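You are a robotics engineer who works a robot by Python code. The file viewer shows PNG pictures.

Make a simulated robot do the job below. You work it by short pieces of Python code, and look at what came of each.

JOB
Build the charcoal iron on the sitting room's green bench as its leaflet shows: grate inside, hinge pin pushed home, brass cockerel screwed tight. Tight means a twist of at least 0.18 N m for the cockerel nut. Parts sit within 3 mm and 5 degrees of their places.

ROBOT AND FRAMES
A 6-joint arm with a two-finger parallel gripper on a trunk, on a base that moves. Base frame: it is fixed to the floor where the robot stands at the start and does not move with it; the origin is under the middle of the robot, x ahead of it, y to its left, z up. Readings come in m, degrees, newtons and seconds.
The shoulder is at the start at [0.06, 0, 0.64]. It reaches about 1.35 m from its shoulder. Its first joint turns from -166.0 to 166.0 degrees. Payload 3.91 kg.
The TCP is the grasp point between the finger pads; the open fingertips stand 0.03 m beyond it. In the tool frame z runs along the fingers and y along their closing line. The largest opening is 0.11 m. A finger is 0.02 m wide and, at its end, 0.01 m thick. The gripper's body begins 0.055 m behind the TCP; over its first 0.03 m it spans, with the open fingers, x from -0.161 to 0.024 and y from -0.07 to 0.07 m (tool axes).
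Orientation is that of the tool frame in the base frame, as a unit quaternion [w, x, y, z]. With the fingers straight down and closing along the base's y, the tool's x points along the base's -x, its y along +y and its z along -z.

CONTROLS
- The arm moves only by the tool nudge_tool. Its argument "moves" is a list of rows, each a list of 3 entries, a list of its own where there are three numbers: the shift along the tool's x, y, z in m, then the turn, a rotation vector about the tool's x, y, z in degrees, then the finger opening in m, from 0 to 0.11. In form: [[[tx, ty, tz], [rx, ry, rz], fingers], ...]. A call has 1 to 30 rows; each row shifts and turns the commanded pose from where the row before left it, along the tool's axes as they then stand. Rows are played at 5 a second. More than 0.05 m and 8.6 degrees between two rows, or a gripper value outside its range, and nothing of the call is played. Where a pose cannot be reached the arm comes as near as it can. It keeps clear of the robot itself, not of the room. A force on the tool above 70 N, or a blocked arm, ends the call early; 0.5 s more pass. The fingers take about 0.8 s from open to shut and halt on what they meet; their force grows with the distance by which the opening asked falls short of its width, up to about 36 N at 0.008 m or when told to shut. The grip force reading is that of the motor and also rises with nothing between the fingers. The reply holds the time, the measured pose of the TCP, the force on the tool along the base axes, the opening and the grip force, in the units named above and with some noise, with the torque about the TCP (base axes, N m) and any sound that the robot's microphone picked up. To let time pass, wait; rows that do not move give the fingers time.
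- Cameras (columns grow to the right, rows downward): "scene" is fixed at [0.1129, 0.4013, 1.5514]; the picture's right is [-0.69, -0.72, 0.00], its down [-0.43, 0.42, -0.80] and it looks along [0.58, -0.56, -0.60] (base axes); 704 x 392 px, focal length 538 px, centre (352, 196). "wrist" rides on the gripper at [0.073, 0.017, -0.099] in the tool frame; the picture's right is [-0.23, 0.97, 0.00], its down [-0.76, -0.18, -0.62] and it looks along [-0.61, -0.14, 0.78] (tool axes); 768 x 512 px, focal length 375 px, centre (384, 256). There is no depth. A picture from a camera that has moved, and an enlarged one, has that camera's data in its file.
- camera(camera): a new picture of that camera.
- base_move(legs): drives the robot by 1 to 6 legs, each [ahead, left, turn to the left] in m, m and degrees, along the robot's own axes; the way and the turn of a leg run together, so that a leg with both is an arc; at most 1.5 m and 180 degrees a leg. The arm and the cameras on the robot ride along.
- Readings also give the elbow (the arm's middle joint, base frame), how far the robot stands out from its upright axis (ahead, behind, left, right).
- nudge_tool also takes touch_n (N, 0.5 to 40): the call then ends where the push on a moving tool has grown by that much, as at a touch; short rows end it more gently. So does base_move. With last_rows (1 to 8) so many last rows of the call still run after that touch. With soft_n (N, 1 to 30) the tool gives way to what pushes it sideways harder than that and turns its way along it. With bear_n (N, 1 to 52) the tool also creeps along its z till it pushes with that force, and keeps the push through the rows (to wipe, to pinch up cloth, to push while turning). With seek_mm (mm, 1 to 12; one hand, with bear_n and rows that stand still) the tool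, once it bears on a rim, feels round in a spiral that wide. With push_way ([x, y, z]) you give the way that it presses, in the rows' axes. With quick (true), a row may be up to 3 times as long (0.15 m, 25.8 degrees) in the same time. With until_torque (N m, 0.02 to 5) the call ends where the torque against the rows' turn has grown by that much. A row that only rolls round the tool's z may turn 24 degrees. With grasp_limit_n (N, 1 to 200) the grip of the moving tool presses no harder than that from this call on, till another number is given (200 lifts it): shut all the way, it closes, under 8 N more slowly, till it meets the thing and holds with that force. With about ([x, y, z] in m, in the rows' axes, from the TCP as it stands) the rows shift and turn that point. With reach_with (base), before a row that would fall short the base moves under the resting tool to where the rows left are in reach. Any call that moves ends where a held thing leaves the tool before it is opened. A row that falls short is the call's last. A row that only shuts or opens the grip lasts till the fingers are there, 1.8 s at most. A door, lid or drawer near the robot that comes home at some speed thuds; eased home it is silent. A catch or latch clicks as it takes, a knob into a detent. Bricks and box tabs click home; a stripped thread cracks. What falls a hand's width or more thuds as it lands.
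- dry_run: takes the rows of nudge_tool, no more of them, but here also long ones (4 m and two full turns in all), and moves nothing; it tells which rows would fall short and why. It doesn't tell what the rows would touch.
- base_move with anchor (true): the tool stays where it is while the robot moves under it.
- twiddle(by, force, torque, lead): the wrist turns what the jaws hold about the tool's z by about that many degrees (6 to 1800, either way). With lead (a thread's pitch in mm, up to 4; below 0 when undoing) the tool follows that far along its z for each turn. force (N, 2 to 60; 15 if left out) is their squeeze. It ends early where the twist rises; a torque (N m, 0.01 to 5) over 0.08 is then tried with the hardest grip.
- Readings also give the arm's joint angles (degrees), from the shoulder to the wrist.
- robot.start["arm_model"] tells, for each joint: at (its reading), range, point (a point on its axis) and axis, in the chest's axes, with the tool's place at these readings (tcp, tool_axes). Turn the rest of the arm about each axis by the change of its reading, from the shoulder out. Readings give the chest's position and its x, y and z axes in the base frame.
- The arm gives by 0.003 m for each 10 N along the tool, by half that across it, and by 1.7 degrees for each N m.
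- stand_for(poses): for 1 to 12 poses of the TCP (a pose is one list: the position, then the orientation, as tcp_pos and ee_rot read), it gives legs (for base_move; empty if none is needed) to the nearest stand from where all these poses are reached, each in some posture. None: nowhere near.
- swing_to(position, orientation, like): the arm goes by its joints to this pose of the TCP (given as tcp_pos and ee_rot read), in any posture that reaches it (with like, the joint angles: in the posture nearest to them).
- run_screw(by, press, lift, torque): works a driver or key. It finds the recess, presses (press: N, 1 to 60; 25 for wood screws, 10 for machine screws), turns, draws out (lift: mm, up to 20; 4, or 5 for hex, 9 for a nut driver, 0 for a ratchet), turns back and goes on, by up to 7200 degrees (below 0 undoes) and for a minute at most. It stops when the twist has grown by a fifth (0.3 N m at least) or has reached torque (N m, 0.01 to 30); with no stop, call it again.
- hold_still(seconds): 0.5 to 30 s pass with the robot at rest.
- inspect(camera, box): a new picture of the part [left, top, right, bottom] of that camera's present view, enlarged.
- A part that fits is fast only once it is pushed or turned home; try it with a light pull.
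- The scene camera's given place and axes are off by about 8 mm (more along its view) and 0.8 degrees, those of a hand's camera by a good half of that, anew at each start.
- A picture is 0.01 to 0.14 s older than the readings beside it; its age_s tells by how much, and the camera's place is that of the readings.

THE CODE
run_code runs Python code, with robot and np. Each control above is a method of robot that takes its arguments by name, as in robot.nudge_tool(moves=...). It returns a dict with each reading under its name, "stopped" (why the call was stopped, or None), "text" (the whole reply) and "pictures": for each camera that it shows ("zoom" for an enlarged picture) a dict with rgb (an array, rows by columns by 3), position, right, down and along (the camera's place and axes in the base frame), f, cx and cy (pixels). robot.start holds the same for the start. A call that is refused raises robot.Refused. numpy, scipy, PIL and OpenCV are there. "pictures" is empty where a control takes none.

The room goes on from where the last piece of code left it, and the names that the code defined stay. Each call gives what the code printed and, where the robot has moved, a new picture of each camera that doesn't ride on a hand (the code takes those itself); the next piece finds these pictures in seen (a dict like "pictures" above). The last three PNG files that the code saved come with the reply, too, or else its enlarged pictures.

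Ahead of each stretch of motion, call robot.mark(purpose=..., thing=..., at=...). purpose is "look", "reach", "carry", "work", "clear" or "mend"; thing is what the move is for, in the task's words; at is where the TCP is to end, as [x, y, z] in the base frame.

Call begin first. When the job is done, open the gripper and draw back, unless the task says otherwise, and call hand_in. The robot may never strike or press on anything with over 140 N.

Request:
begin()

```text
The code runs in /workdir/runs/start0.
clock: 0.0
tcp_pos: [0.3755, -0.437, 1.0696]
ee_rot: [0.0, 0.0, 1.0, 0.0]
force: [-0.9, -0.4, -1.0]
wrist_torque: [-0.01, 0.01, 0.0]
width: 0.1101
grasp_force: 0.0
joint angles: [54.2, -5.6, 0.0, 95.9, 0.1, 89.5, -54.2]
elbow: [0.0549, 0.0111, 1.2324]
robot x, y, heading: [-0.0026, -0.0013, 0.4]
stands out: [0.539, 0.305, 0.305, 0.506]
chest position: [0.0613, -0.0015, 0.6397]
chest axes: [[1.0, 0.0, -0.0019], [0.0, 1.0, 0.0013], [0.0019, -0.0013, 1.0]]
at 0 s; pictures: scene
```

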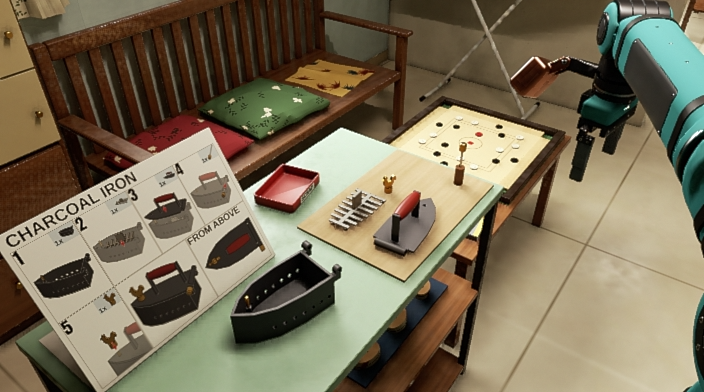

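```python
from PIL import Image
import json
print(robot.start.keys())
print(robot.start['arm_model'])
def save(p,name):
    Image.fromarray(p['rgb']).save(name)
r=robot.inspect(camera='scene',box=[0,120,280,392]); save(r['pictures']['zoom'],'leaf.png'); print(r['pictures']['zoom']['rgb'].shape)
r=robot.inspect(camera='scene',box=[215,230,355,350]); save(r['pictures']['zoom'],'body.png')
r=robot.inspect(camera='scene',box=[310,130,490,270]); save(r['pictures']['zoom'],'parts.png')
print({k:v for k,v in r['pictures']['zoom'].items() if k!='rgb'})
```

```text
dict_keys(['stopped', 'text', 'clock', 'tcp_pos', 'ee_rot', 'force', 'wrist_torque', 'width', 'grasp_force', 'joint angles', 'elbow', 'robot x, y, heading', 'stands out', 'chest position', 'chest axes', 'pictures', 'arm_model'])
{'at': [54.23, -5.57, 0.0, 95.95, 0.07, 89.55, -54.2], 'range': [[-164.0, 164.0], [-84.0, 118.0], [0.0, 0.0], [2.0, 147.0], [-164.0, 164.0], [-115.0, 115.0], [-172.0, 172.0]], 'point': [[-0.0009, 0.0006, -0.1494], [-0.0012, 0.0008, 0.0006], [-0.0116, 0.0151, 0.1776], [-0.0091, 0.011, 0.5951], [0.0933, -0.1313, 0.6406], [0.3108, -0.4332, 0.639], [0.3111, -0.4333, 0.569]], 'axis': [[0.0019, -0.0013, -1.0], [0.8114, 0.5845, 0.0008], [0.0, 0.0, 0.0], [0.8114, 0.5845, 0.0008], [0.5845, -0.8114, -0.0043], [0.8114, 0.5845, 0.002], [0.0037, -0.0017, -1.0]], 'slides': [False, False, False, False, False, False, False], 'tcp': [0.3116, -0.4335, 0.434], 'tool_axes': [[-1.0, 0.0006, -0.0037], [0.0006, 1.0, -0.0017], [0.0037, -0.0017, -1.0]]}
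(392, 704, 3)
{'position': array([0.1129, 0.4013, 1.5514]), 'right': array([-0.6946, -0.7194,  0.    ]), 'down': array([-0.4309,  0.416 , -0.8008]), 'along': array([ 0.5761, -0.5562, -0.599 ]), 'f': 1507.8, 'cx': 217.6, 'cy': 184.8, 'age_s': 0.094}
at 0 s; pictures: leaf.png, body.png, parts.png
```

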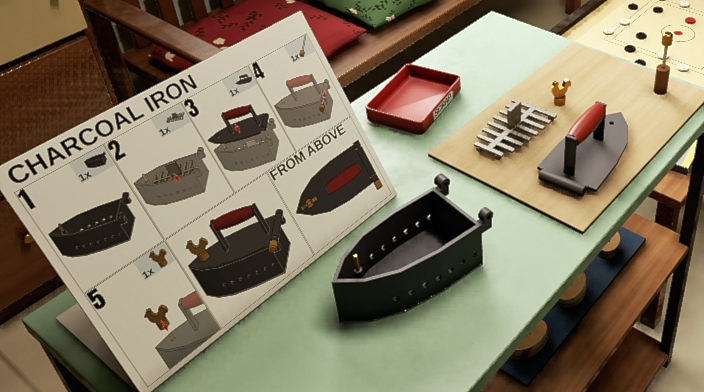

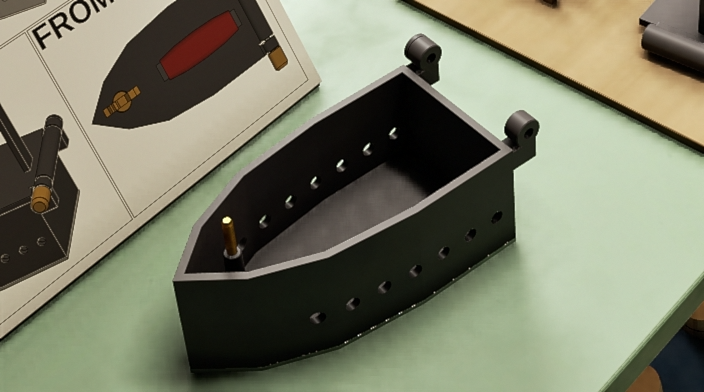

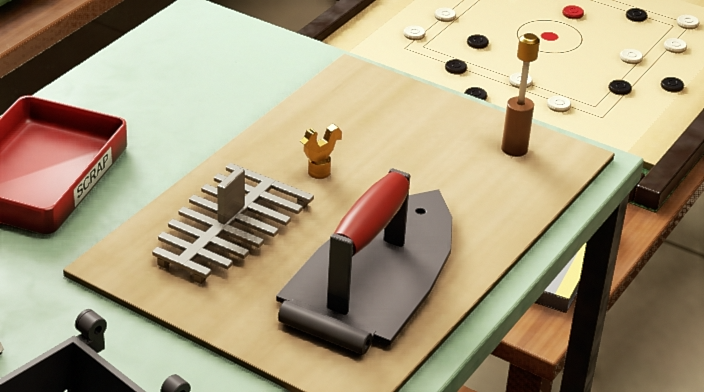

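```python
def zoom(box,name,cam='scene'):
    r=robot.inspect(camera=cam,box=box); p=r['pictures']['zoom']; save(p,name); return p
z1=zoom([20,195,160,305],'l1.png')
z2=zoom([130,135,250,250],'l2.png')
z3=zoom([60,215,270,385],'l3.png')
```

```text
at 0 s; pictures: l1.png, l2.png, l3.png
```

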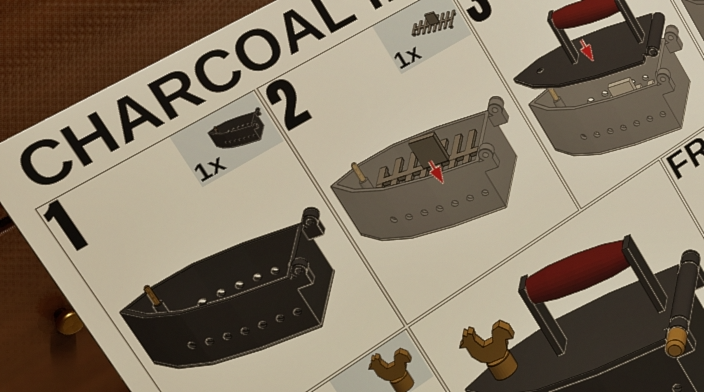

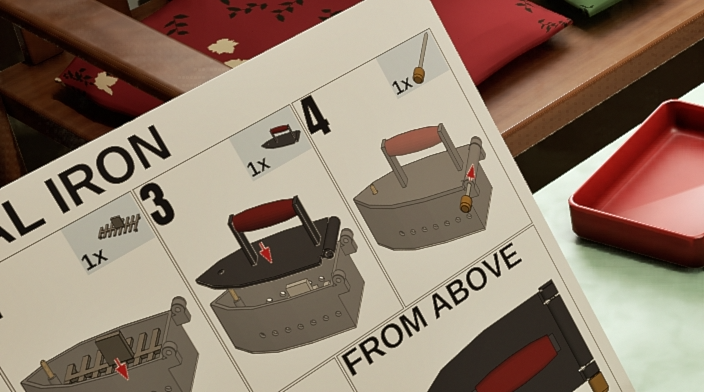

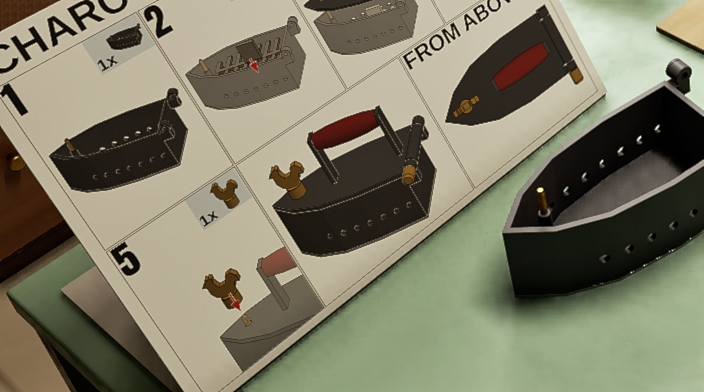

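```python
z1=zoom([170,205,280,275],'l1.png')
z2=zoom([110,255,227,330],'l2.png')
r=robot.camera(camera='wrist'); save(r['pictures']['wrist'],'w0.png'); w0=r['pictures']['wrist']
print({k:v for k,v in w0.items() if k!='rgb'})
```

```text
{'position': array([ 0.3028, -0.4194,  1.1685]), 'right': array([ 2.259e-01,  9.741e-01, -5.000e-04]), 'down': array([ 0.7623, -0.1765,  0.6228]), 'along': array([ 0.6066, -0.141 , -0.7823]), 'f': 374.8, 'cx': 384.0, 'cy': 256.0, 'age_s': 0.053}
at 0 s; pictures: l1.png, l2.png, w0.png
```

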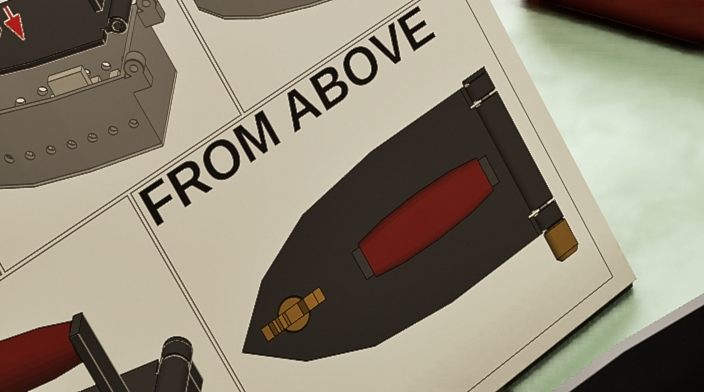

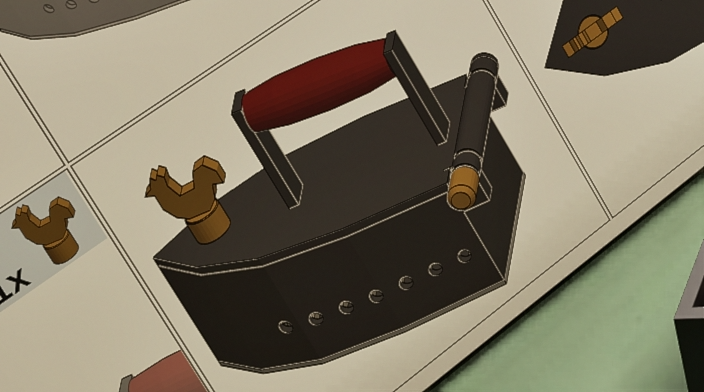

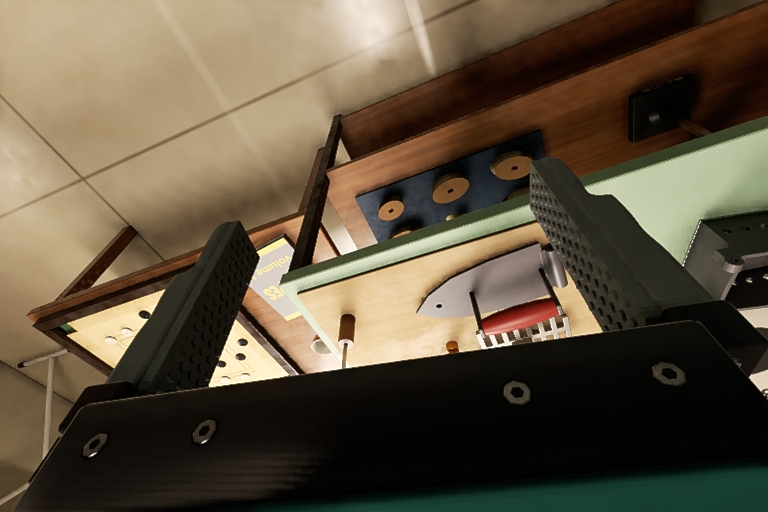

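```python
zg=zoom([310,165,427,230],'g.png')
zl=zoom([350,188,467,260],'lid.png')
zp=zoom([400,130,517,195],'pin.png')
for z in (zg,zl,zp): print(z['f'],z['cx'],z['cy'])
```

```text
3240.2 252.7 187.0
2931.9 44.4 43.6
3240.2 -288.8 397.6
at 0 s; pictures: g.png, lid.png, pin.png
```

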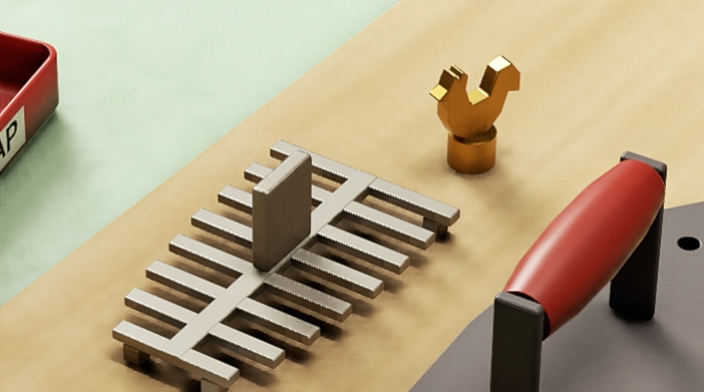

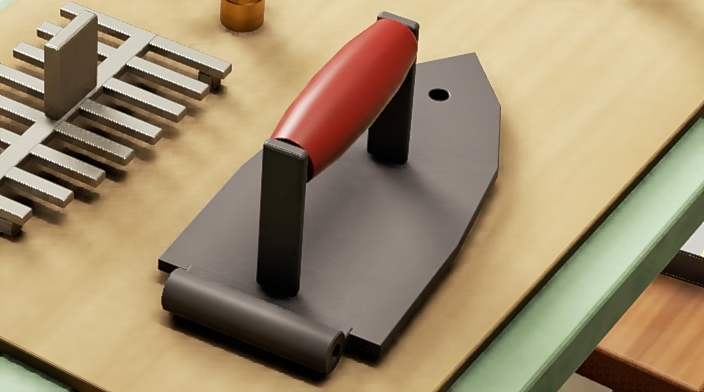

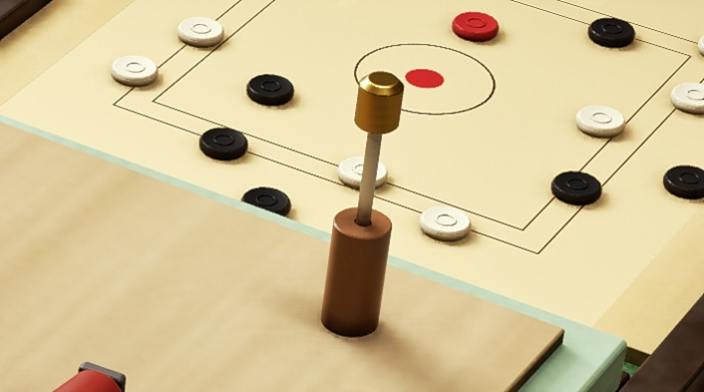

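```python
wz1=zoom([270,240,480,380],'wz1.png','wrist')
wz2=zoom([400,220,610,360],'wz2.png','wrist')
zh=zoom([490,0,704,200],'hand.png')
```

```text
at 0 s; pictures: wz1.png, wz2.png, hand.png
```

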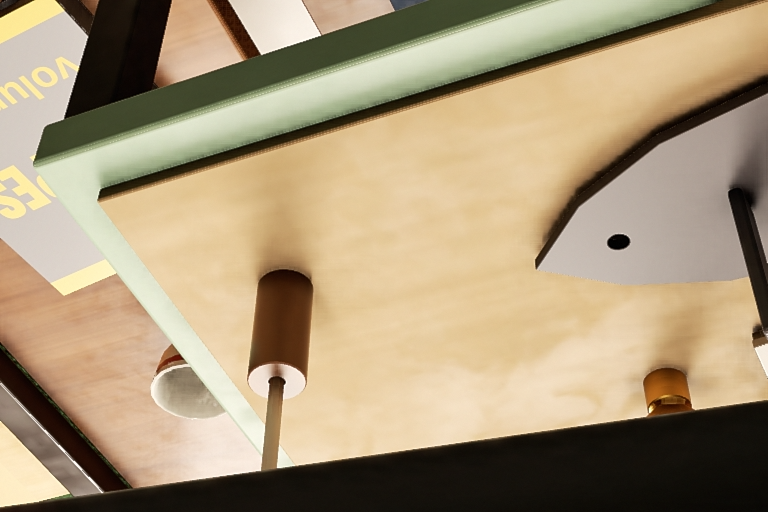

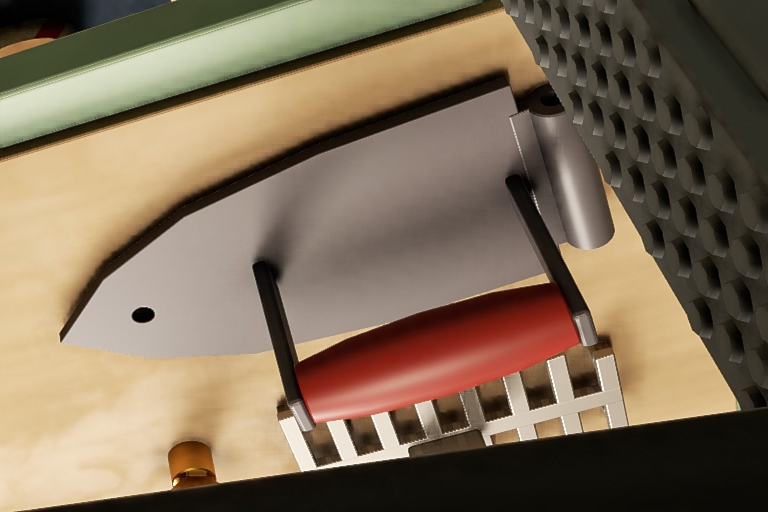

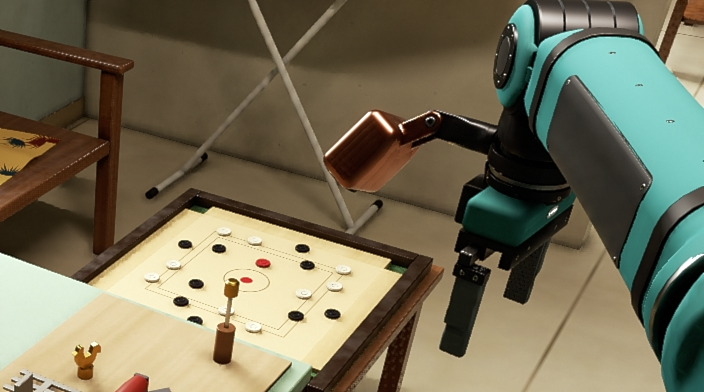

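```python
def ray(p,u,v):
    d=np.array(p['along'])+np.array(p['right'])*(u-p['cx'])/p['f']+np.array(p['down'])*(v-p['cy'])/p['f']
    return np.array(p['position'],float), d/np.linalg.norm(d)
def tri(*obs):
    A=np.zeros((3,3));b=np.zeros(3);rs=[]
    for p,u,v in obs:
        o,d=ray(p,u,v);M=np.eye(3)-np.outer(d,d);A+=M;b+=M@o;rs.append((o,M))
    x=np.linalg.solve(A,b)
    return x,[round(float(np.linalg.norm(M@(x-o)))*1000,1) for o,M in rs]
def onz(p,u,v,z):
    o,d=ray(p,u,v);return o+d*(z-o[2])/d[2]
def proj(p,x):
    d=np.array(x)-p['position'];z=d@p['along']
    return np.array([p['cx']+p['f']*(d@p['right'])/z,p['cy']+p['f']*(d@p['down'])/z])
np.set_printoptions(precision=4,suppress=True)
print('lid hole',tri((zl,439,95),(wz2,143,315)))
print('lid tip',tri((zl,476,53),(wz2,61,342)))
print('lid rear corner',tri((zl,381,346),(wz2,509,86)))
print('board corner',tri((zp,563,329),(wz1,99,199)))
print('table corner',tri((zp,627,342),(wz1,34,164)))
print('holder top',tri((zp,363,222),(wz1,277,381)))
print('barrel end',tri((zl,338,351),(wz2,548,101)))
```

```text
lid hole (array([ 0.7271, -0.4311,  0.7642]), [3.3, 3.3])
lid tip (array([ 0.7358, -0.4674,  0.7637]), [3.5, 3.5])
lid rear corner (array([ 0.6359, -0.2858,  0.7676]), [2.8, 2.8])
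board corner (array([ 0.6728, -0.6452,  0.7453]), [1.9, 1.9])
table corner (array([ 0.6553, -0.67  ,  0.7354]), [2.2, 2.2])
holder top (array([ 0.738 , -0.5801,  0.8012]), [3.6, 3.6])
barrel end (array([ 0.646 , -0.2717,  0.7675]), [3.0, 3.0])
at 0 s; pictures: none, as the robot has not moved
```

```python
wz3=zoom([640,200,768,320],'wz3.png','wrist')
zb1=zoom([255,232,372,297],'b1.png')
zb2=zoom([215,280,332,348],'b2.png')
```

```text
at 0 s; pictures: wz3.png, b1.png, b2.png
```

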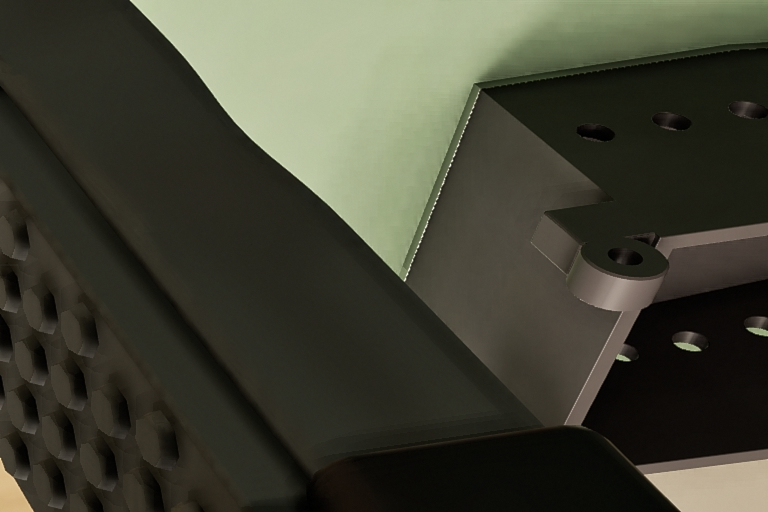

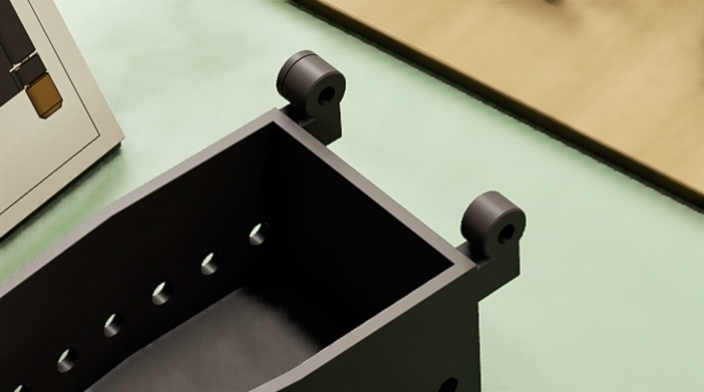

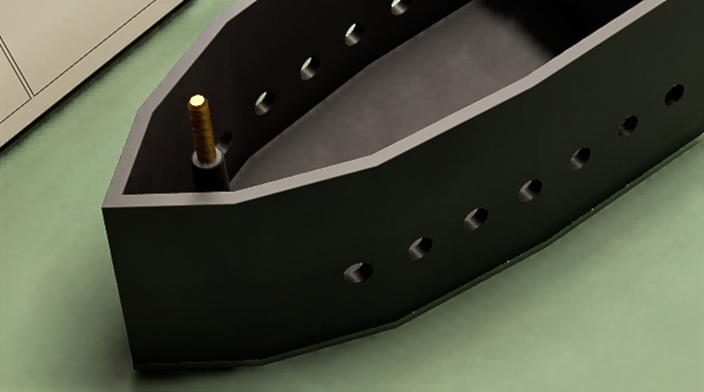

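```python
print('lug hole',tri((zb1,507,232),(wz3,625,257)))
print('rim corner',tri((zb1,476,266),(wz3,659,237)))
print('vent1',tri((zb2,675,94),(wz3,595,132)))
print('vent3',tri((zb2,580,158),(wz3,747,109)))
for zz in (0.815,0.825):
    print(zz,'rimNear',onz(zb1,476,266,zz),'rimFar',onz(zb1,276,108,zz),'tip',onz(zb2,103,208,zz))
print('tip bottom',onz(zb2,134,368,0.752))
zz=0.768
for n,(u,v) in dict(wide_far=(277,141),wide_near=(459,212),nar_far=(113,331),nar_near=(238,372)).items(): print(n,onz(zg,u,v,zz))
print('tab base',onz(zg,262,272,zz),onz(zg,311,235,zz))
print('cock base',onz(zg,472,162,0.757))
print('holder base',onz(zp,350,323,0.757))
from scipy.spatial.transform import Rotation as Rot
AM=robot.start['arm_model']
chest_p=np.array(robot.start['chest position']); chest_R=np.array(robot.start['chest axes']).T
def fk(q,allpts=False):
    R=np.eye(3);t=np.zeros(3);pts=[]
    for i in range(7):
        ax=np.array(AM['axis'][i]);p=np.array(AM['point'][i])
        pts.append(chest_p+chest_R@(R@p+t))
        if np.linalg.norm(ax)<.5: continue
        Ri=Rot.from_rotvec(ax/np.linalg.norm(ax)*np.radians(q[i]-AM['at'][i])).as_matrix()
        t=t+R@(p-Ri@p);R=R@Ri
    P=chest_p+chest_R@(R@np.array(AM['tcp'])+t);RR=chest_R@R@np.array(AM['tool_axes']).T
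    return (P,RR,pts) if allpts else (P,RR)
print(fk(robot.start['joint angles']))
print(robot.start['text'])
```

```text
lug hole (array([ 0.6564, -0.0883,  0.8325]), [3.0, 3.0])
rim corner (array([ 0.6572, -0.0755,  0.8262]), [3.2, 3.2])
vent1 (array([ 0.6569, -0.0621,  0.7812]), [3.1, 3.1])
vent3 (array([ 0.6582, -0.0215,  0.7807]), [3.2, 3.2])
0.815 rimNear [ 0.6615 -0.081   0.815 ] rimFar [ 0.7624 -0.0826  0.815 ] tip [0.7162 0.1164 0.815 ]
0.825 rimNear [ 0.6541 -0.0745  0.825 ] rimFar [ 0.7535 -0.076   0.825 ] tip [0.708  0.1202 0.825 ]
tip bottom [0.7063 0.1215 0.752 ]
wide_far [ 0.8821 -0.3553  0.768 ]
wide_near [ 0.7971 -0.3738  0.768 ]
nar_far [ 0.8374 -0.2242  0.768 ]
nar_near [ 0.7869 -0.2417  0.768 ]
tab base [ 0.824  -0.2903  0.768 ] [ 0.8275 -0.3207  0.768 ]
cock base [ 0.8264 -0.4136  0.757 ]
holder base [ 0.7274 -0.5669  0.757 ]
(array([ 0.3741, -0.4354,  1.0733]), array([[-1.    ,  0.0001,  0.0036],
       [ 0.0001,  1.    , -0.0019],
       [-0.0036, -0.0019, -1.    ]]))
clock: 0.0
tcp_pos: [0.3755, -0.437, 1.0696]
ee_rot: [0.0, 0.0, 1.0, 0.0]
force: [-0.9, -0.4, -1.0]
wrist_torque: [-0.01, 0.01, 0.0]
width: 0.1101
grasp_force: 0.0
joint angles: [54.2, -5.6, 0.0, 95.9, 0.1, 89.5, -54.2]
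elbow: [0.0549, 0.0111, 1.2324]
robot x, y, heading: [-0.0026, -0.0013, 0.4]
stands out: [0.539, 0.305, 0.305, 0.506]
chest position: [0.0613, -0.0015, 0.6397]
chest axes: [[1.0, 0.0, -0.0019], [0.0, 1.0, 0.0013], [0.0019, -0.0013, 1.0]]
at 0 s; pictures: none, as the robot has not moved
```

```python
import cv2,time,pickle
def mosaic(cam,box,k):
    W,H=(704,392) if cam=='scene' else (768,512)
    tw,th=W/k,H/k
    nx=int(np.ceil((box[2]-box[0])/tw-1e-6));ny=int(np.ceil((box[3]-box[1])/th-1e-6))
    x0=min(box[0],W-nx*tw);y0=min(box[1],H-ny*th)
    out=np.zeros((ny*H,nx*W,3),np.uint8);P=[];first=None
    for j in range(ny):
        for i in range(nx):
            p=robot.inspect(camera=cam,box=[x0+i*tw,y0+j*th,x0+(i+1)*tw,y0+(j+1)*th])['pictures']['zoom']
            if first is None: first=p
            ex=first['cx']-i*W-p['cx'];ey=first['cy']-j*H-p['cy']
            if abs(ex)>.3 or abs(ey)>.3 or abs(p['f']-first['f'])>1: print('tile off',i,j,ex,ey,p['f'])
            out[j*H:(j+1)*H,i*W:(i+1)*W]=p['rgb'];P.append(p)
    m={k2:np.mean([p[k2] for p in P],axis=0) for k2 in ('position','right','down','along')}
    m.update(rgb=out,f=first['f'],cx=first['cx'],cy=first['cy'],cam=cam,spread=np.std([p['position'] for p in P],axis=0))
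    return m
t=time.time()
S0=mosaic('scene',[176,98,528,392],4)
W0=mosaic('wrist',[192,128,768,384],4)
print(time.time()-t,S0['rgb'].shape,W0['rgb'].shape,W0['spread'],S0['f'],W0['f'])
print('leaflet corner',onz(robot.start['pictures']['scene'],274,257,0.752),onz(robot.start['pictures']['scene'],110,388,0.752))
def q2R(q): return Rot.from_quat([q[1],q[2],q[3],q[0]]).as_matrix()
def R2q(R): q=Rot.from_matrix(R).as_quat(); return [float(q[3]),float(q[0]),float(q[1]),float(q[2])]
R0=np.diag([-1.,1,-1])
def Rz(a): return Rot.from_euler('z',a,degrees=True).as_matrix()
def Ry(a): return Rot.from_euler('y',a,degrees=True).as_matrix()
def Rx(a): return Rot.from_euler('x',a,degrees=True).as_matrix()
def down(psi): return Rz(psi)@R0
ST=dict(p=np.array(robot.start['tcp_pos']),R=q2R(robot.start['ee_rot']),w=0.11,last=robot.start)
from scipy.spatial.transform import Slerp
def rows_from(poses,p=None,R=None):
    p=ST['p'] if p is None else p;R=ST['R'] if R is None else R;rows=[]
    for P,RR,w in poses:
        rows.append([[float(x) for x in R.T@(P-p)],[float(x) for x in np.degrees(Rot.from_matrix(R.T@RR).as_rotvec())],float(w)])
        p,R=P,RR
    return rows
def line(P,RR,w,step=0.04,astep=7.5,n=None,p=None,R=None,w0=None,ease=True):
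    p=ST['p'] if p is None else np.array(p);R=ST['R'] if R is None else R;w0=ST['w'] if w0 is None else w0
    P=np.array(P,float);rv=Rot.from_matrix(R.T@RR).as_rotvec()
    if n is None: n=max(1,int(np.ceil(max(np.linalg.norm(P-p)/step,np.degrees(np.linalg.norm(rv))/astep)-1e-9)))
    inc=np.ones(n)
    if ease and n>=3: inc=np.r_[0.5,np.ones(n-1),0.5]
    s=np.cumsum(inc)/inc.sum()
    return [(p+(P-p)*a,R@Rot.from_rotvec(rv*a).as_matrix(),w0+(w-w0)*a) for a in s]
def report(r):
    ST['last']=r
    P=np.array(r['tcp_pos']);RR=q2R(r['ee_rot'])
    print('t',r['clock'],'tcp',P,'err mm',(P-ST['p'])*1000,'rot err',np.degrees(Rot.from_matrix(RR@ST['R'].T).as_rotvec()).round(2),'F',r['force'],'T',r['wrist_torque'],'w',r['width'],'g',r['grasp_force'],'q',r['joint angles'],'stopped',r['stopped'])
def play(poses,verbose=False,**kw):
    r=robot.nudge_tool(moves=rows_from(poses),**kw)
    ST['p'],ST['R'],ST['w']=np.array(poses[-1][0]),poses[-1][1],poses[-1][2]
    report(r)
    if verbose or r['stopped'] or 'sound' in r['text']: print(r['text'])
    return r
def resync(r=None):
    r=r or ST['last'];ST['p']=np.array(r['tcp_pos']);ST['R']=q2R(r['ee_rot'])
print(robot.dry_run(moves=rows_from(line([0.826,-0.305,0.90],down(-78),0.05)))['text'])
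```

```text
12.969272375106812 (1176, 1408, 3) (1024, 2304, 3) [0. 0. 0.] 2154.0 1499.0
leaflet corner [ 0.8407 -0.068   0.752 ] [0.7768 0.3249 0.752 ]
every row is in reach
at 0 s; pictures: scene, 029_zoom.png, 030_zoom.png, 031_zoom.png
```

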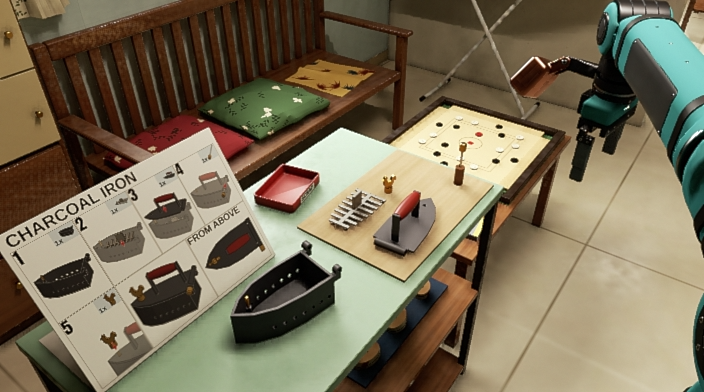

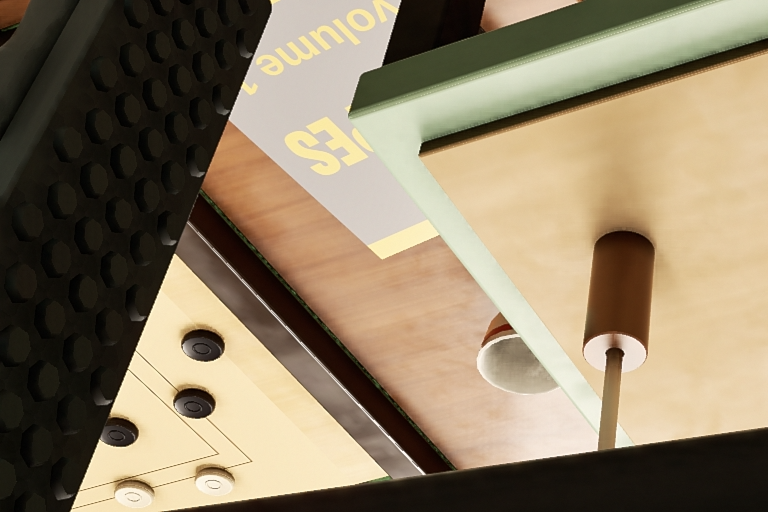

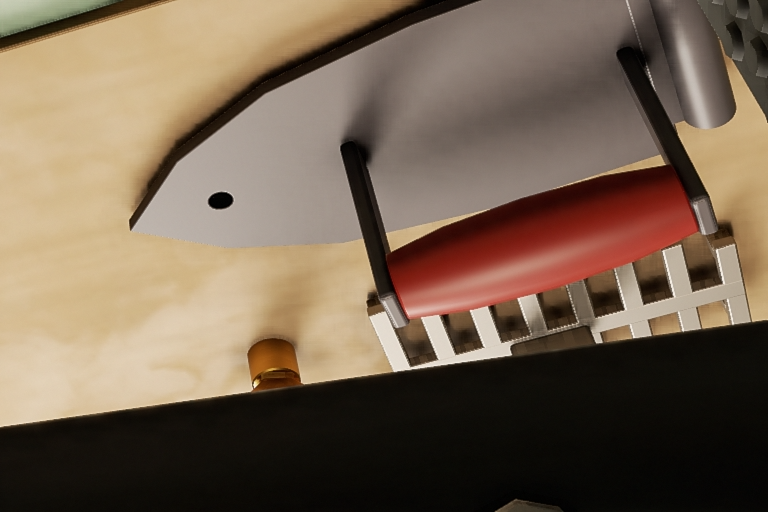

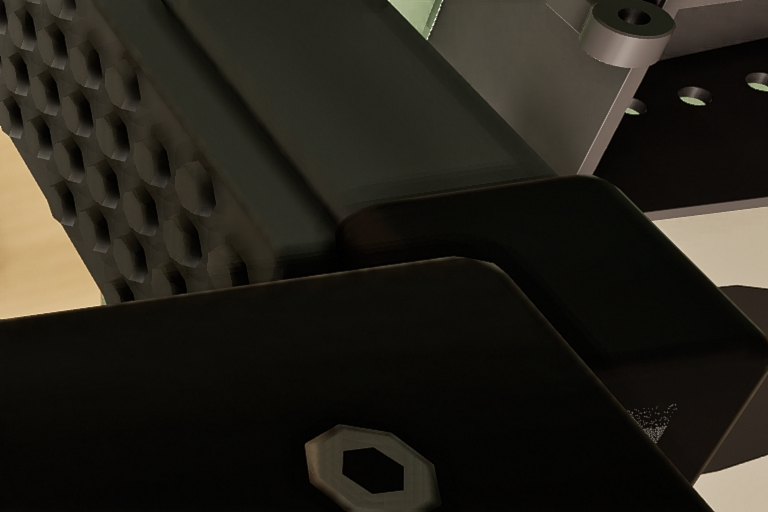

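```python
robot.mark(purpose='reach',thing='grate',at=[0.826,-0.305,0.805])
r=play(line([0.62,-0.365,1.00],down(-40),0.08),verbose=True)
W1=mosaic('wrist',[0,0,768,384],4); W1['tcp']=r
def show(m,name,box=None,scale=None):
    a=m['rgb']
    if box is None: box=[0,0,a.shape[1],a.shape[0]]
    x0,y0,x1,y1=box
    c=a[y0:y1,x0:x1]
    s=scale or min(1100/c.shape[1],800/c.shape[0])
    c=cv2.resize(c,None,fx=s,fy=s,interpolation=cv2.INTER_AREA if s<1 else cv2.INTER_CUBIC)
    Image.fromarray(c).save(name)
    v={k:m[k] for k in m if k!='rgb'};v.update(rgb=c,f=m['f']*s,cx=(m['cx']-x0)*s,cy=(m['cy']-y0)*s)
    return v
v=show(W1,'W1.png')
```

```text
t 3.3 tcp [ 0.6212 -0.3642  1.0025] err mm [1.2 0.8 2.5] rot err [-0.25 -0.03 -0.5 ] F [-0.2, 0.5, -0.4] T [0.01, 0.02, 0.01] w 0.0799 g 0.2 q [33.0, 6.7, 0.0, 89.3, -0.2, 83.7, 7.3] stopped None
clock: 3.3
tcp_pos: [0.6212, -0.3642, 1.0025]
ee_rot: [0.001, 0.346, 0.938, -0.002]
force: [-0.2, 0.5, -0.4]
wrist_torque: [0.01, 0.02, 0.01]
width: 0.0799
grasp_force: 0.2
joint angles: [33.0, 6.7, 0.0, 89.3, -0.2, 83.7, 7.3]
elbow: [0.1566, -0.0617, 1.2222]
joints allow a turn about the tool's z of: [160.0, -180.0]
robot x, y, heading: [-0.0026, -0.0013, 0.4]
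stands out: [0.778, 0.305, 0.305, 0.478]
chest position: [0.0623, -0.0014, 0.6384]
chest axes: [[1.0, 0.0, -0.0031], [0.0, 1.0, 0.0014], [0.0031, -0.0014, 1.0]]
at 3 s; pictures: scene, W1.png
```

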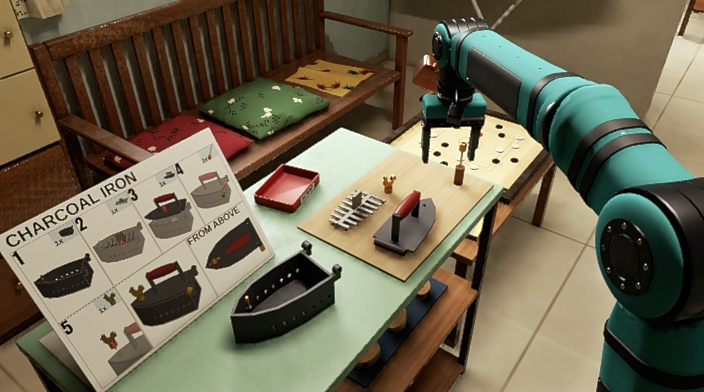

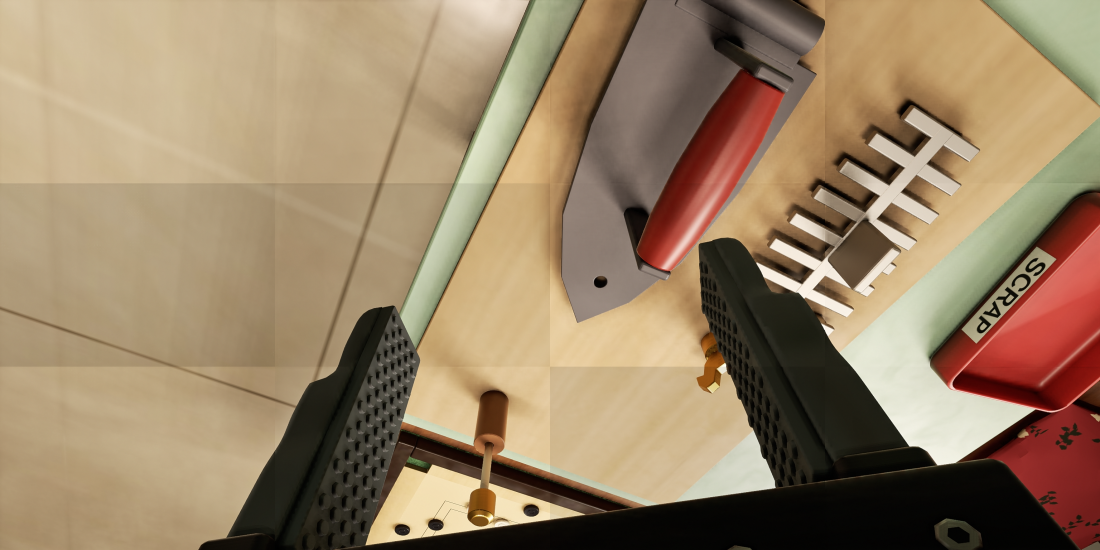

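```python
a1=show(W1,'a1.png',[2050,230,2800,1000],1.2)
a2=show(W1,'a2.png',[1500,0,2350,950],1.0)
a3=show(W1,'a3.png',[1100,1050,1600,1520],1.6)
print(W1['position'],W1['spread'])
```

```text
[ 0.5761 -0.3029  1.102 ] [0. 0. 0.]
at 3 s; pictures: a1.png, a2.png, a3.png
```

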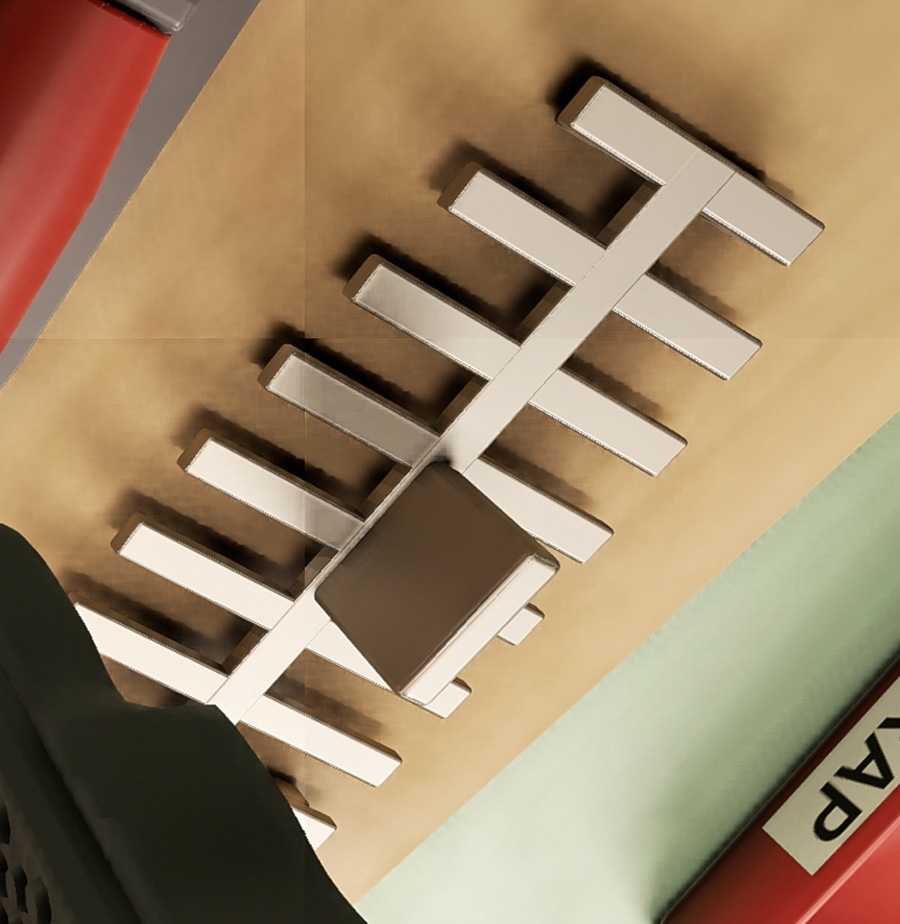

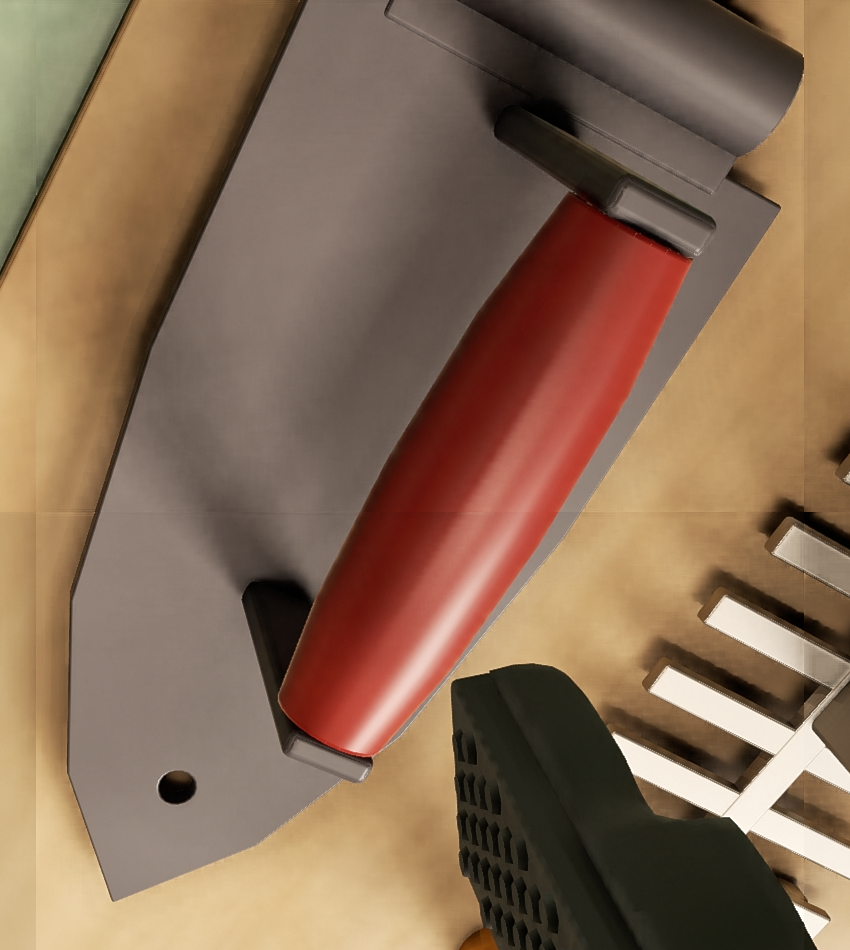

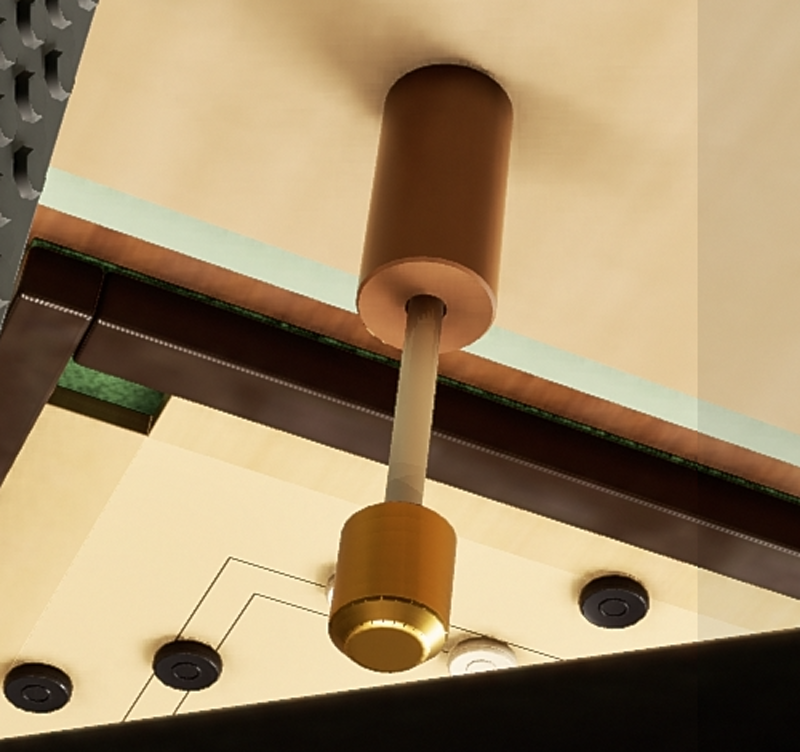

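```python
from scipy.optimize import least_squares
SCP=np.array(robot.start['pictures']['scene']['position'])
def is_scene(p): return np.linalg.norm(np.array(p['position'])-SCP)<0.01
def camR(p):
    M=np.array([p['right'],p['down'],p['along']],float).T
    U,_,Vt=np.linalg.svd(M);return U@Vt
CAL=dict(s=np.zeros(6),w=np.zeros(6),v={})
def vkey(p): return tuple(np.round(np.r_[p['position'],p['along']],3))
def pose(p,cal=None):
    cal=cal or CAL
    c=cal['s'] if is_scene(p) else cal['w'];R=camR(p);o=np.array(p['position'],float)
    o2=o+R@c[:3];R2=R@Rot.from_rotvec(c[3:]).as_matrix()
    d=cal['v'].get(vkey(p))
    if d is not None: o2=o2+d[:3];R2=Rot.from_rotvec(d[3:]).as_matrix()@R2
    return o2,R2
def C(p):
    o,R=pose(p);q=dict(p);q.update(position=o,right=R[:,0],down=R[:,1],along=R[:,2]);return q
OBS={}
def ob(name,*l): OBS.setdefault(name,[]).extend(l)
SAMEZ=[]
PT={}
def ba(sv=0.0005,sa=0.05,verbose=True):
    names=[n for n in OBS if len({vkey(o[0]) for o in OBS[n]})>=2]
    keys=sorted({vkey(o[0]) for n in names for o in OBS[n] if not is_scene(o[0])})
    X0=[tri(*[(C(p),u,v) for p,u,v in OBS[n]])[0] for n in names]
    nk=len(keys)
    pre=[(i,is_scene(p),keys.index(vkey(p)) if not is_scene(p) else -1,np.array(p['position'],float),camR(p),(u-p['cx'])/p['f'],(v-p['cy'])/p['f']) for i,n in enumerate(names) for p,u,v in OBS[n]]
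    I=np.array([a[0] for a in pre]);Sx=np.array([a[1] for a in pre]);K=np.array([a[2] for a in pre]);O=np.array([a[3] for a in pre]);RR=np.array([a[4] for a in pre]);UV=np.array([a[5:] for a in pre])
    sig=np.where(Sx,1.2/3240,1.2/1500)[:,None]
    def f(x,raw=False):
        s,w=x[:6],x[6:12];V=np.vstack([x[12:12+6*nk].reshape(nk,6),np.zeros((1,6))]);X=x[12+6*nk:].reshape(-1,3)
        c=np.where(Sx[:,None],s,w);d=V[K]
        o=O+np.einsum('nij,nj->ni',RR,c[:,:3])+d[:,:3]
        R=Rot.from_rotvec(d[:,3:]).as_matrix()@RR@Rot.from_rotvec(c[:,3:]).as_matrix()
        y=np.einsum('nji,nj->ni',R,X[I]-o);e=y[:,:2]/y[:,2:]-UV
        if raw: return e*y[:,2:]*1000
        res=[(e/sig).ravel(),s/np.r_[.006,.006,.012,[np.radians(.6)]*3],w/np.r_[.003,.003,.006,[np.radians(.35)]*3],(V[:nk]/np.r_[[sv]*3,[np.radians(sa)]*3]).ravel()]
        for g in SAMEZ:
            z=np.array([X[names.index(n)][2] for n in g if n in names])
            if len(z)>1: res.append((z-z.mean())/0.0003)
        return np.concatenate(res)
    x0=np.r_[CAL['s'],CAL['w'],np.zeros(6*nk),np.ravel(X0)]
    sol=least_squares(f,x0,x_scale=0.001)
    x=sol.x;CAL['s']=x[:6];CAL['w']=x[6:12];CAL['v']={k:x[12+6*i:18+6*i] for i,k in enumerate(keys)}
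    cov=np.linalg.inv(sol.jac.T@sol.jac);sd=np.sqrt(np.diag(cov))
    e=f(x,True)
    print('cost',2*sol.cost,'dof',len(sol.fun)-len(x))
    print('scene',x[:3]*1000,np.degrees(x[3:6]),'wrist',x[6:9]*1000,np.degrees(x[9:12]),'sd',sd[6:9]*1000,np.degrees(sd[9:12]))
    for k in keys: print('  view',np.array(k[:3]),(CAL['v'][k][:3]*1000).round(2),np.degrees(CAL['v'][k][3:]).round(3))
    for i,n in enumerate(names):
        PT[n]=x[12+6*nk+3*i:15+6*nk+3*i]
        if verbose is True or (verbose and any(n.startswith(a) for a in verbose)): print(n,PT[n],'sd',(sd[12+6*nk+3*i:15+6*nk+3*i]*1000).round(1),'res',np.linalg.norm(e[I==i],axis=1).round(2))
ob('lid_hole',(zl,439,95),(wz2,143,315),(a2,177,787))
ob('lid_tip',(zl,476,53),(wz2,61,342),(a2,113,901))
ob('lid_rn',(zl,381,346),(wz2,509,86))
ob('lid_rf',(zl,158,261),(a2,780,207))
ob('board_c',(zp,563,329),(wz1,99,199))
ob('holder',(zp,363,222),(wz1,277,380),(a3,426,306))
ob('pin_top',(zp,380,79),(a3,385,648))
ob('lug_n',(zb1,507,232),(wz3,625,257))
ob('rim_rn',(zb1,476,266),(wz3,659,237))
ob('vent1',(zb2,675,94),(wz3,595,132))
ob('vent3',(zb2,580,158),(wz3,747,109))
ob('g_nf',(zg,113,331),(a1,824,227))
ob('g_tab',(zg,282,172),(a1,479,629))
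SAMEZ.append(['lid_hole','lid_tip','lid_rn','lid_rf']);SAMEZ.append(['vent1','vent3'])
ba()
```

```text
cost 14.379856960309253 dof 25
scene [ 2.6327 -0.4502 -0.0316] [0.5194 0.3205 0.7769] wrist [ 0.175  -0.1197  0.0651] [0.074  0.23   0.0715] sd [2.1638 2.606  4.2848] [0.2409 0.2236 0.2272]
  view [ 0.303 -0.419  1.168] [ 0.02 -0.01  0.12] [ 0.006 -0.008 -0.009]
  view [ 0.576 -0.303  1.102] [-0.01  0.02 -0.12] [0.004 0.007 0.011]
lid_hole [ 0.7131 -0.4287  0.7813] sd [1.8 2.3 4.9] res [0.12 0.24 0.12]
lid_tip [ 0.7212 -0.464   0.7814] sd [1.7 2.2 4.9] res [0.41 0.16 0.11]
lid_rn [ 0.6276 -0.2878  0.7813] sd [1.9 2.8 4.9] res [0.5  0.42]
lid_rf [ 0.724  -0.2635  0.7813] sd [2.1 2.9 4.9] res [0.41 0.09]
board_c [ 0.6529 -0.6301  0.7703] sd [2.1 2.  4.8] res [0.26 0.2 ]
holder [ 0.7189 -0.571   0.8208] sd [1.7 1.9 4.7] res [0.26 0.21 0.04]
pin_top [ 0.7182 -0.5692  0.8904] sd [3.5 5.6 5.7] res [0.57 0.2 ]
lug_n [ 0.6506 -0.0937  0.8429] sd [2.4 3.7 5. ] res [0.11 0.09]
rim_rn [ 0.6516 -0.0811  0.8367] sd [2.5 3.8 5. ] res [0.07 0.06]
vent1 [ 0.6516 -0.0675  0.7923] sd [2.6 3.9 5.3] res [0.26 0.15]
vent3 [ 0.6532 -0.0275  0.7921] sd [2.7 4.2 5.3] res [0.17 0.25]
g_nf [ 0.8316 -0.2315  0.7831] sd [2.5 3.3 5.1] res [0.04 0.01]
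g_tab [ 0.8194 -0.3101  0.8228] sd [2.3 2.8 5. ] res [0.29 0.08]
at 3 s; pictures: none, as the robot has not moved
```

```python
def Z(p,u,v,z): return onz(C(p),u,v,z)
def head(d): return np.degrees(np.arctan2(d[1],d[0]))
A=Z(a1,716,162,0.783);B=Z(a1,226,713,0.783);print(A,B,head(A-B))
hg=head(A-B)
r=play(line([0.819,-0.310,0.905],down(hg-180),0.045))
W2=mosaic('wrist',[0,0,768,384],4); W2['tcp']=r
v=show(W2,'W2.png')
```

```text
[ 0.8066 -0.237   0.783 ] [ 0.8298 -0.3533  0.783 ] 101.27777273098025
t 5.3 tcp [ 0.8172 -0.307   0.9097] err mm [-1.8  3.   4.7] rot err [-0.02  0.16  0.17] F [-0.5, 1.0, 0.0] T [0.01, -0.04, 0.03] w 0.0448 g 0.1 q [22.1, 22.1, 0.0, 78.3, -0.1, 79.5, 56.5] stopped None
at 5 s; pictures: scene, W2.png
```

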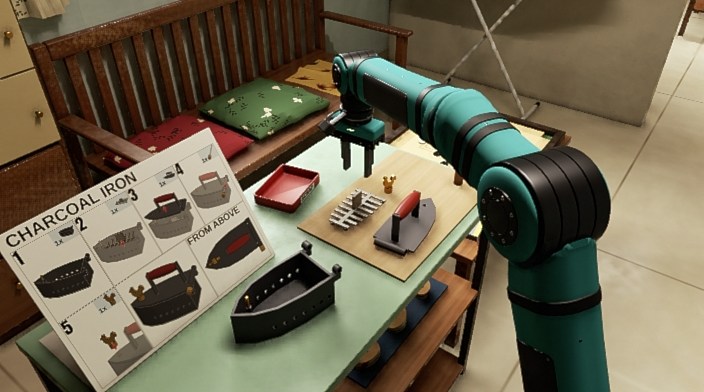

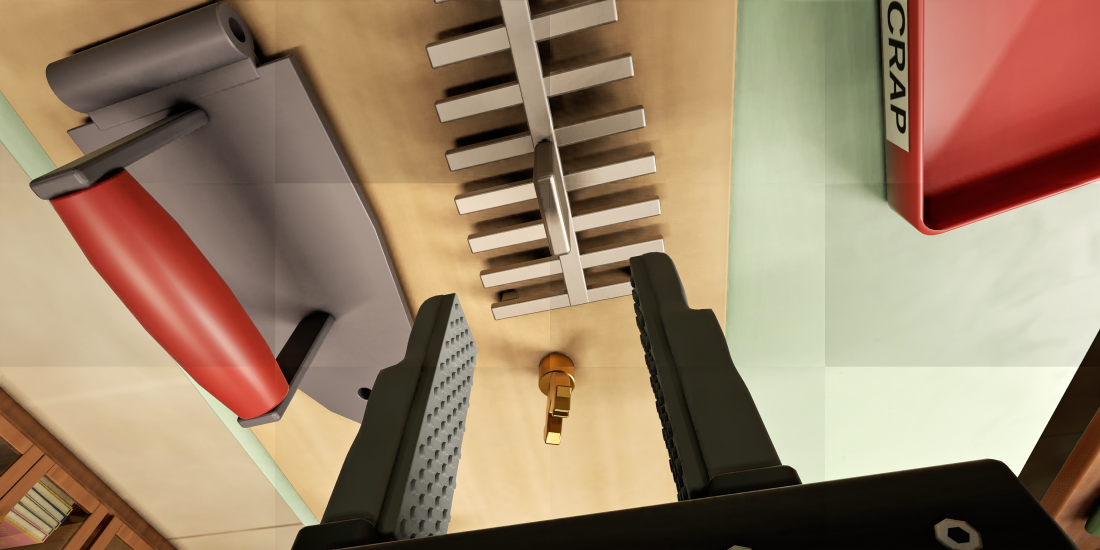

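```python
r=robot.camera(camera='wrist');print(r.keys());print(r['text'])
P=np.array(W2['tcp']['tcp_pos']);RR=q2R(W2['tcp']['ee_rot'])
print(RR.T@(W2['position']-P))
for W in (W1,W2):
    print(fk(W['tcp']['joint angles'])[0],W['tcp']['tcp_pos'],W['tcp']['chest position'],W['tcp']['chest axes'])
b1=show(W2,'a1.png',[1150,0,1950,950],1.0)
b2=show(W2,'a2.png',[50,0,1200,1250],0.8)
b3=show(W2,'a3.png',[1100,680,2000,1300],1.2)
```

```text
dict_keys(['stopped', 'text', 'taken', 'pictures'])
taken
[ 0.0724  0.0184 -0.0982]
[ 0.6176 -0.3636  1.0076] [0.6212, -0.3642, 1.0025] [0.0623, -0.0014, 0.6384] [[1.0, 0.0, -0.0031], [0.0, 1.0, 0.0014], [0.0031, -0.0014, 1.0]]
[ 0.8131 -0.3068  0.914 ] [0.8172, -0.307, 0.9097] [0.0629, -0.0003, 0.6396] [[1.0, 0.0, -0.0045], [0.0, 1.0, 0.0015], [0.0045, -0.0015, 1.0]]
at 5 s; pictures: a1.png, a2.png, a3.png
```

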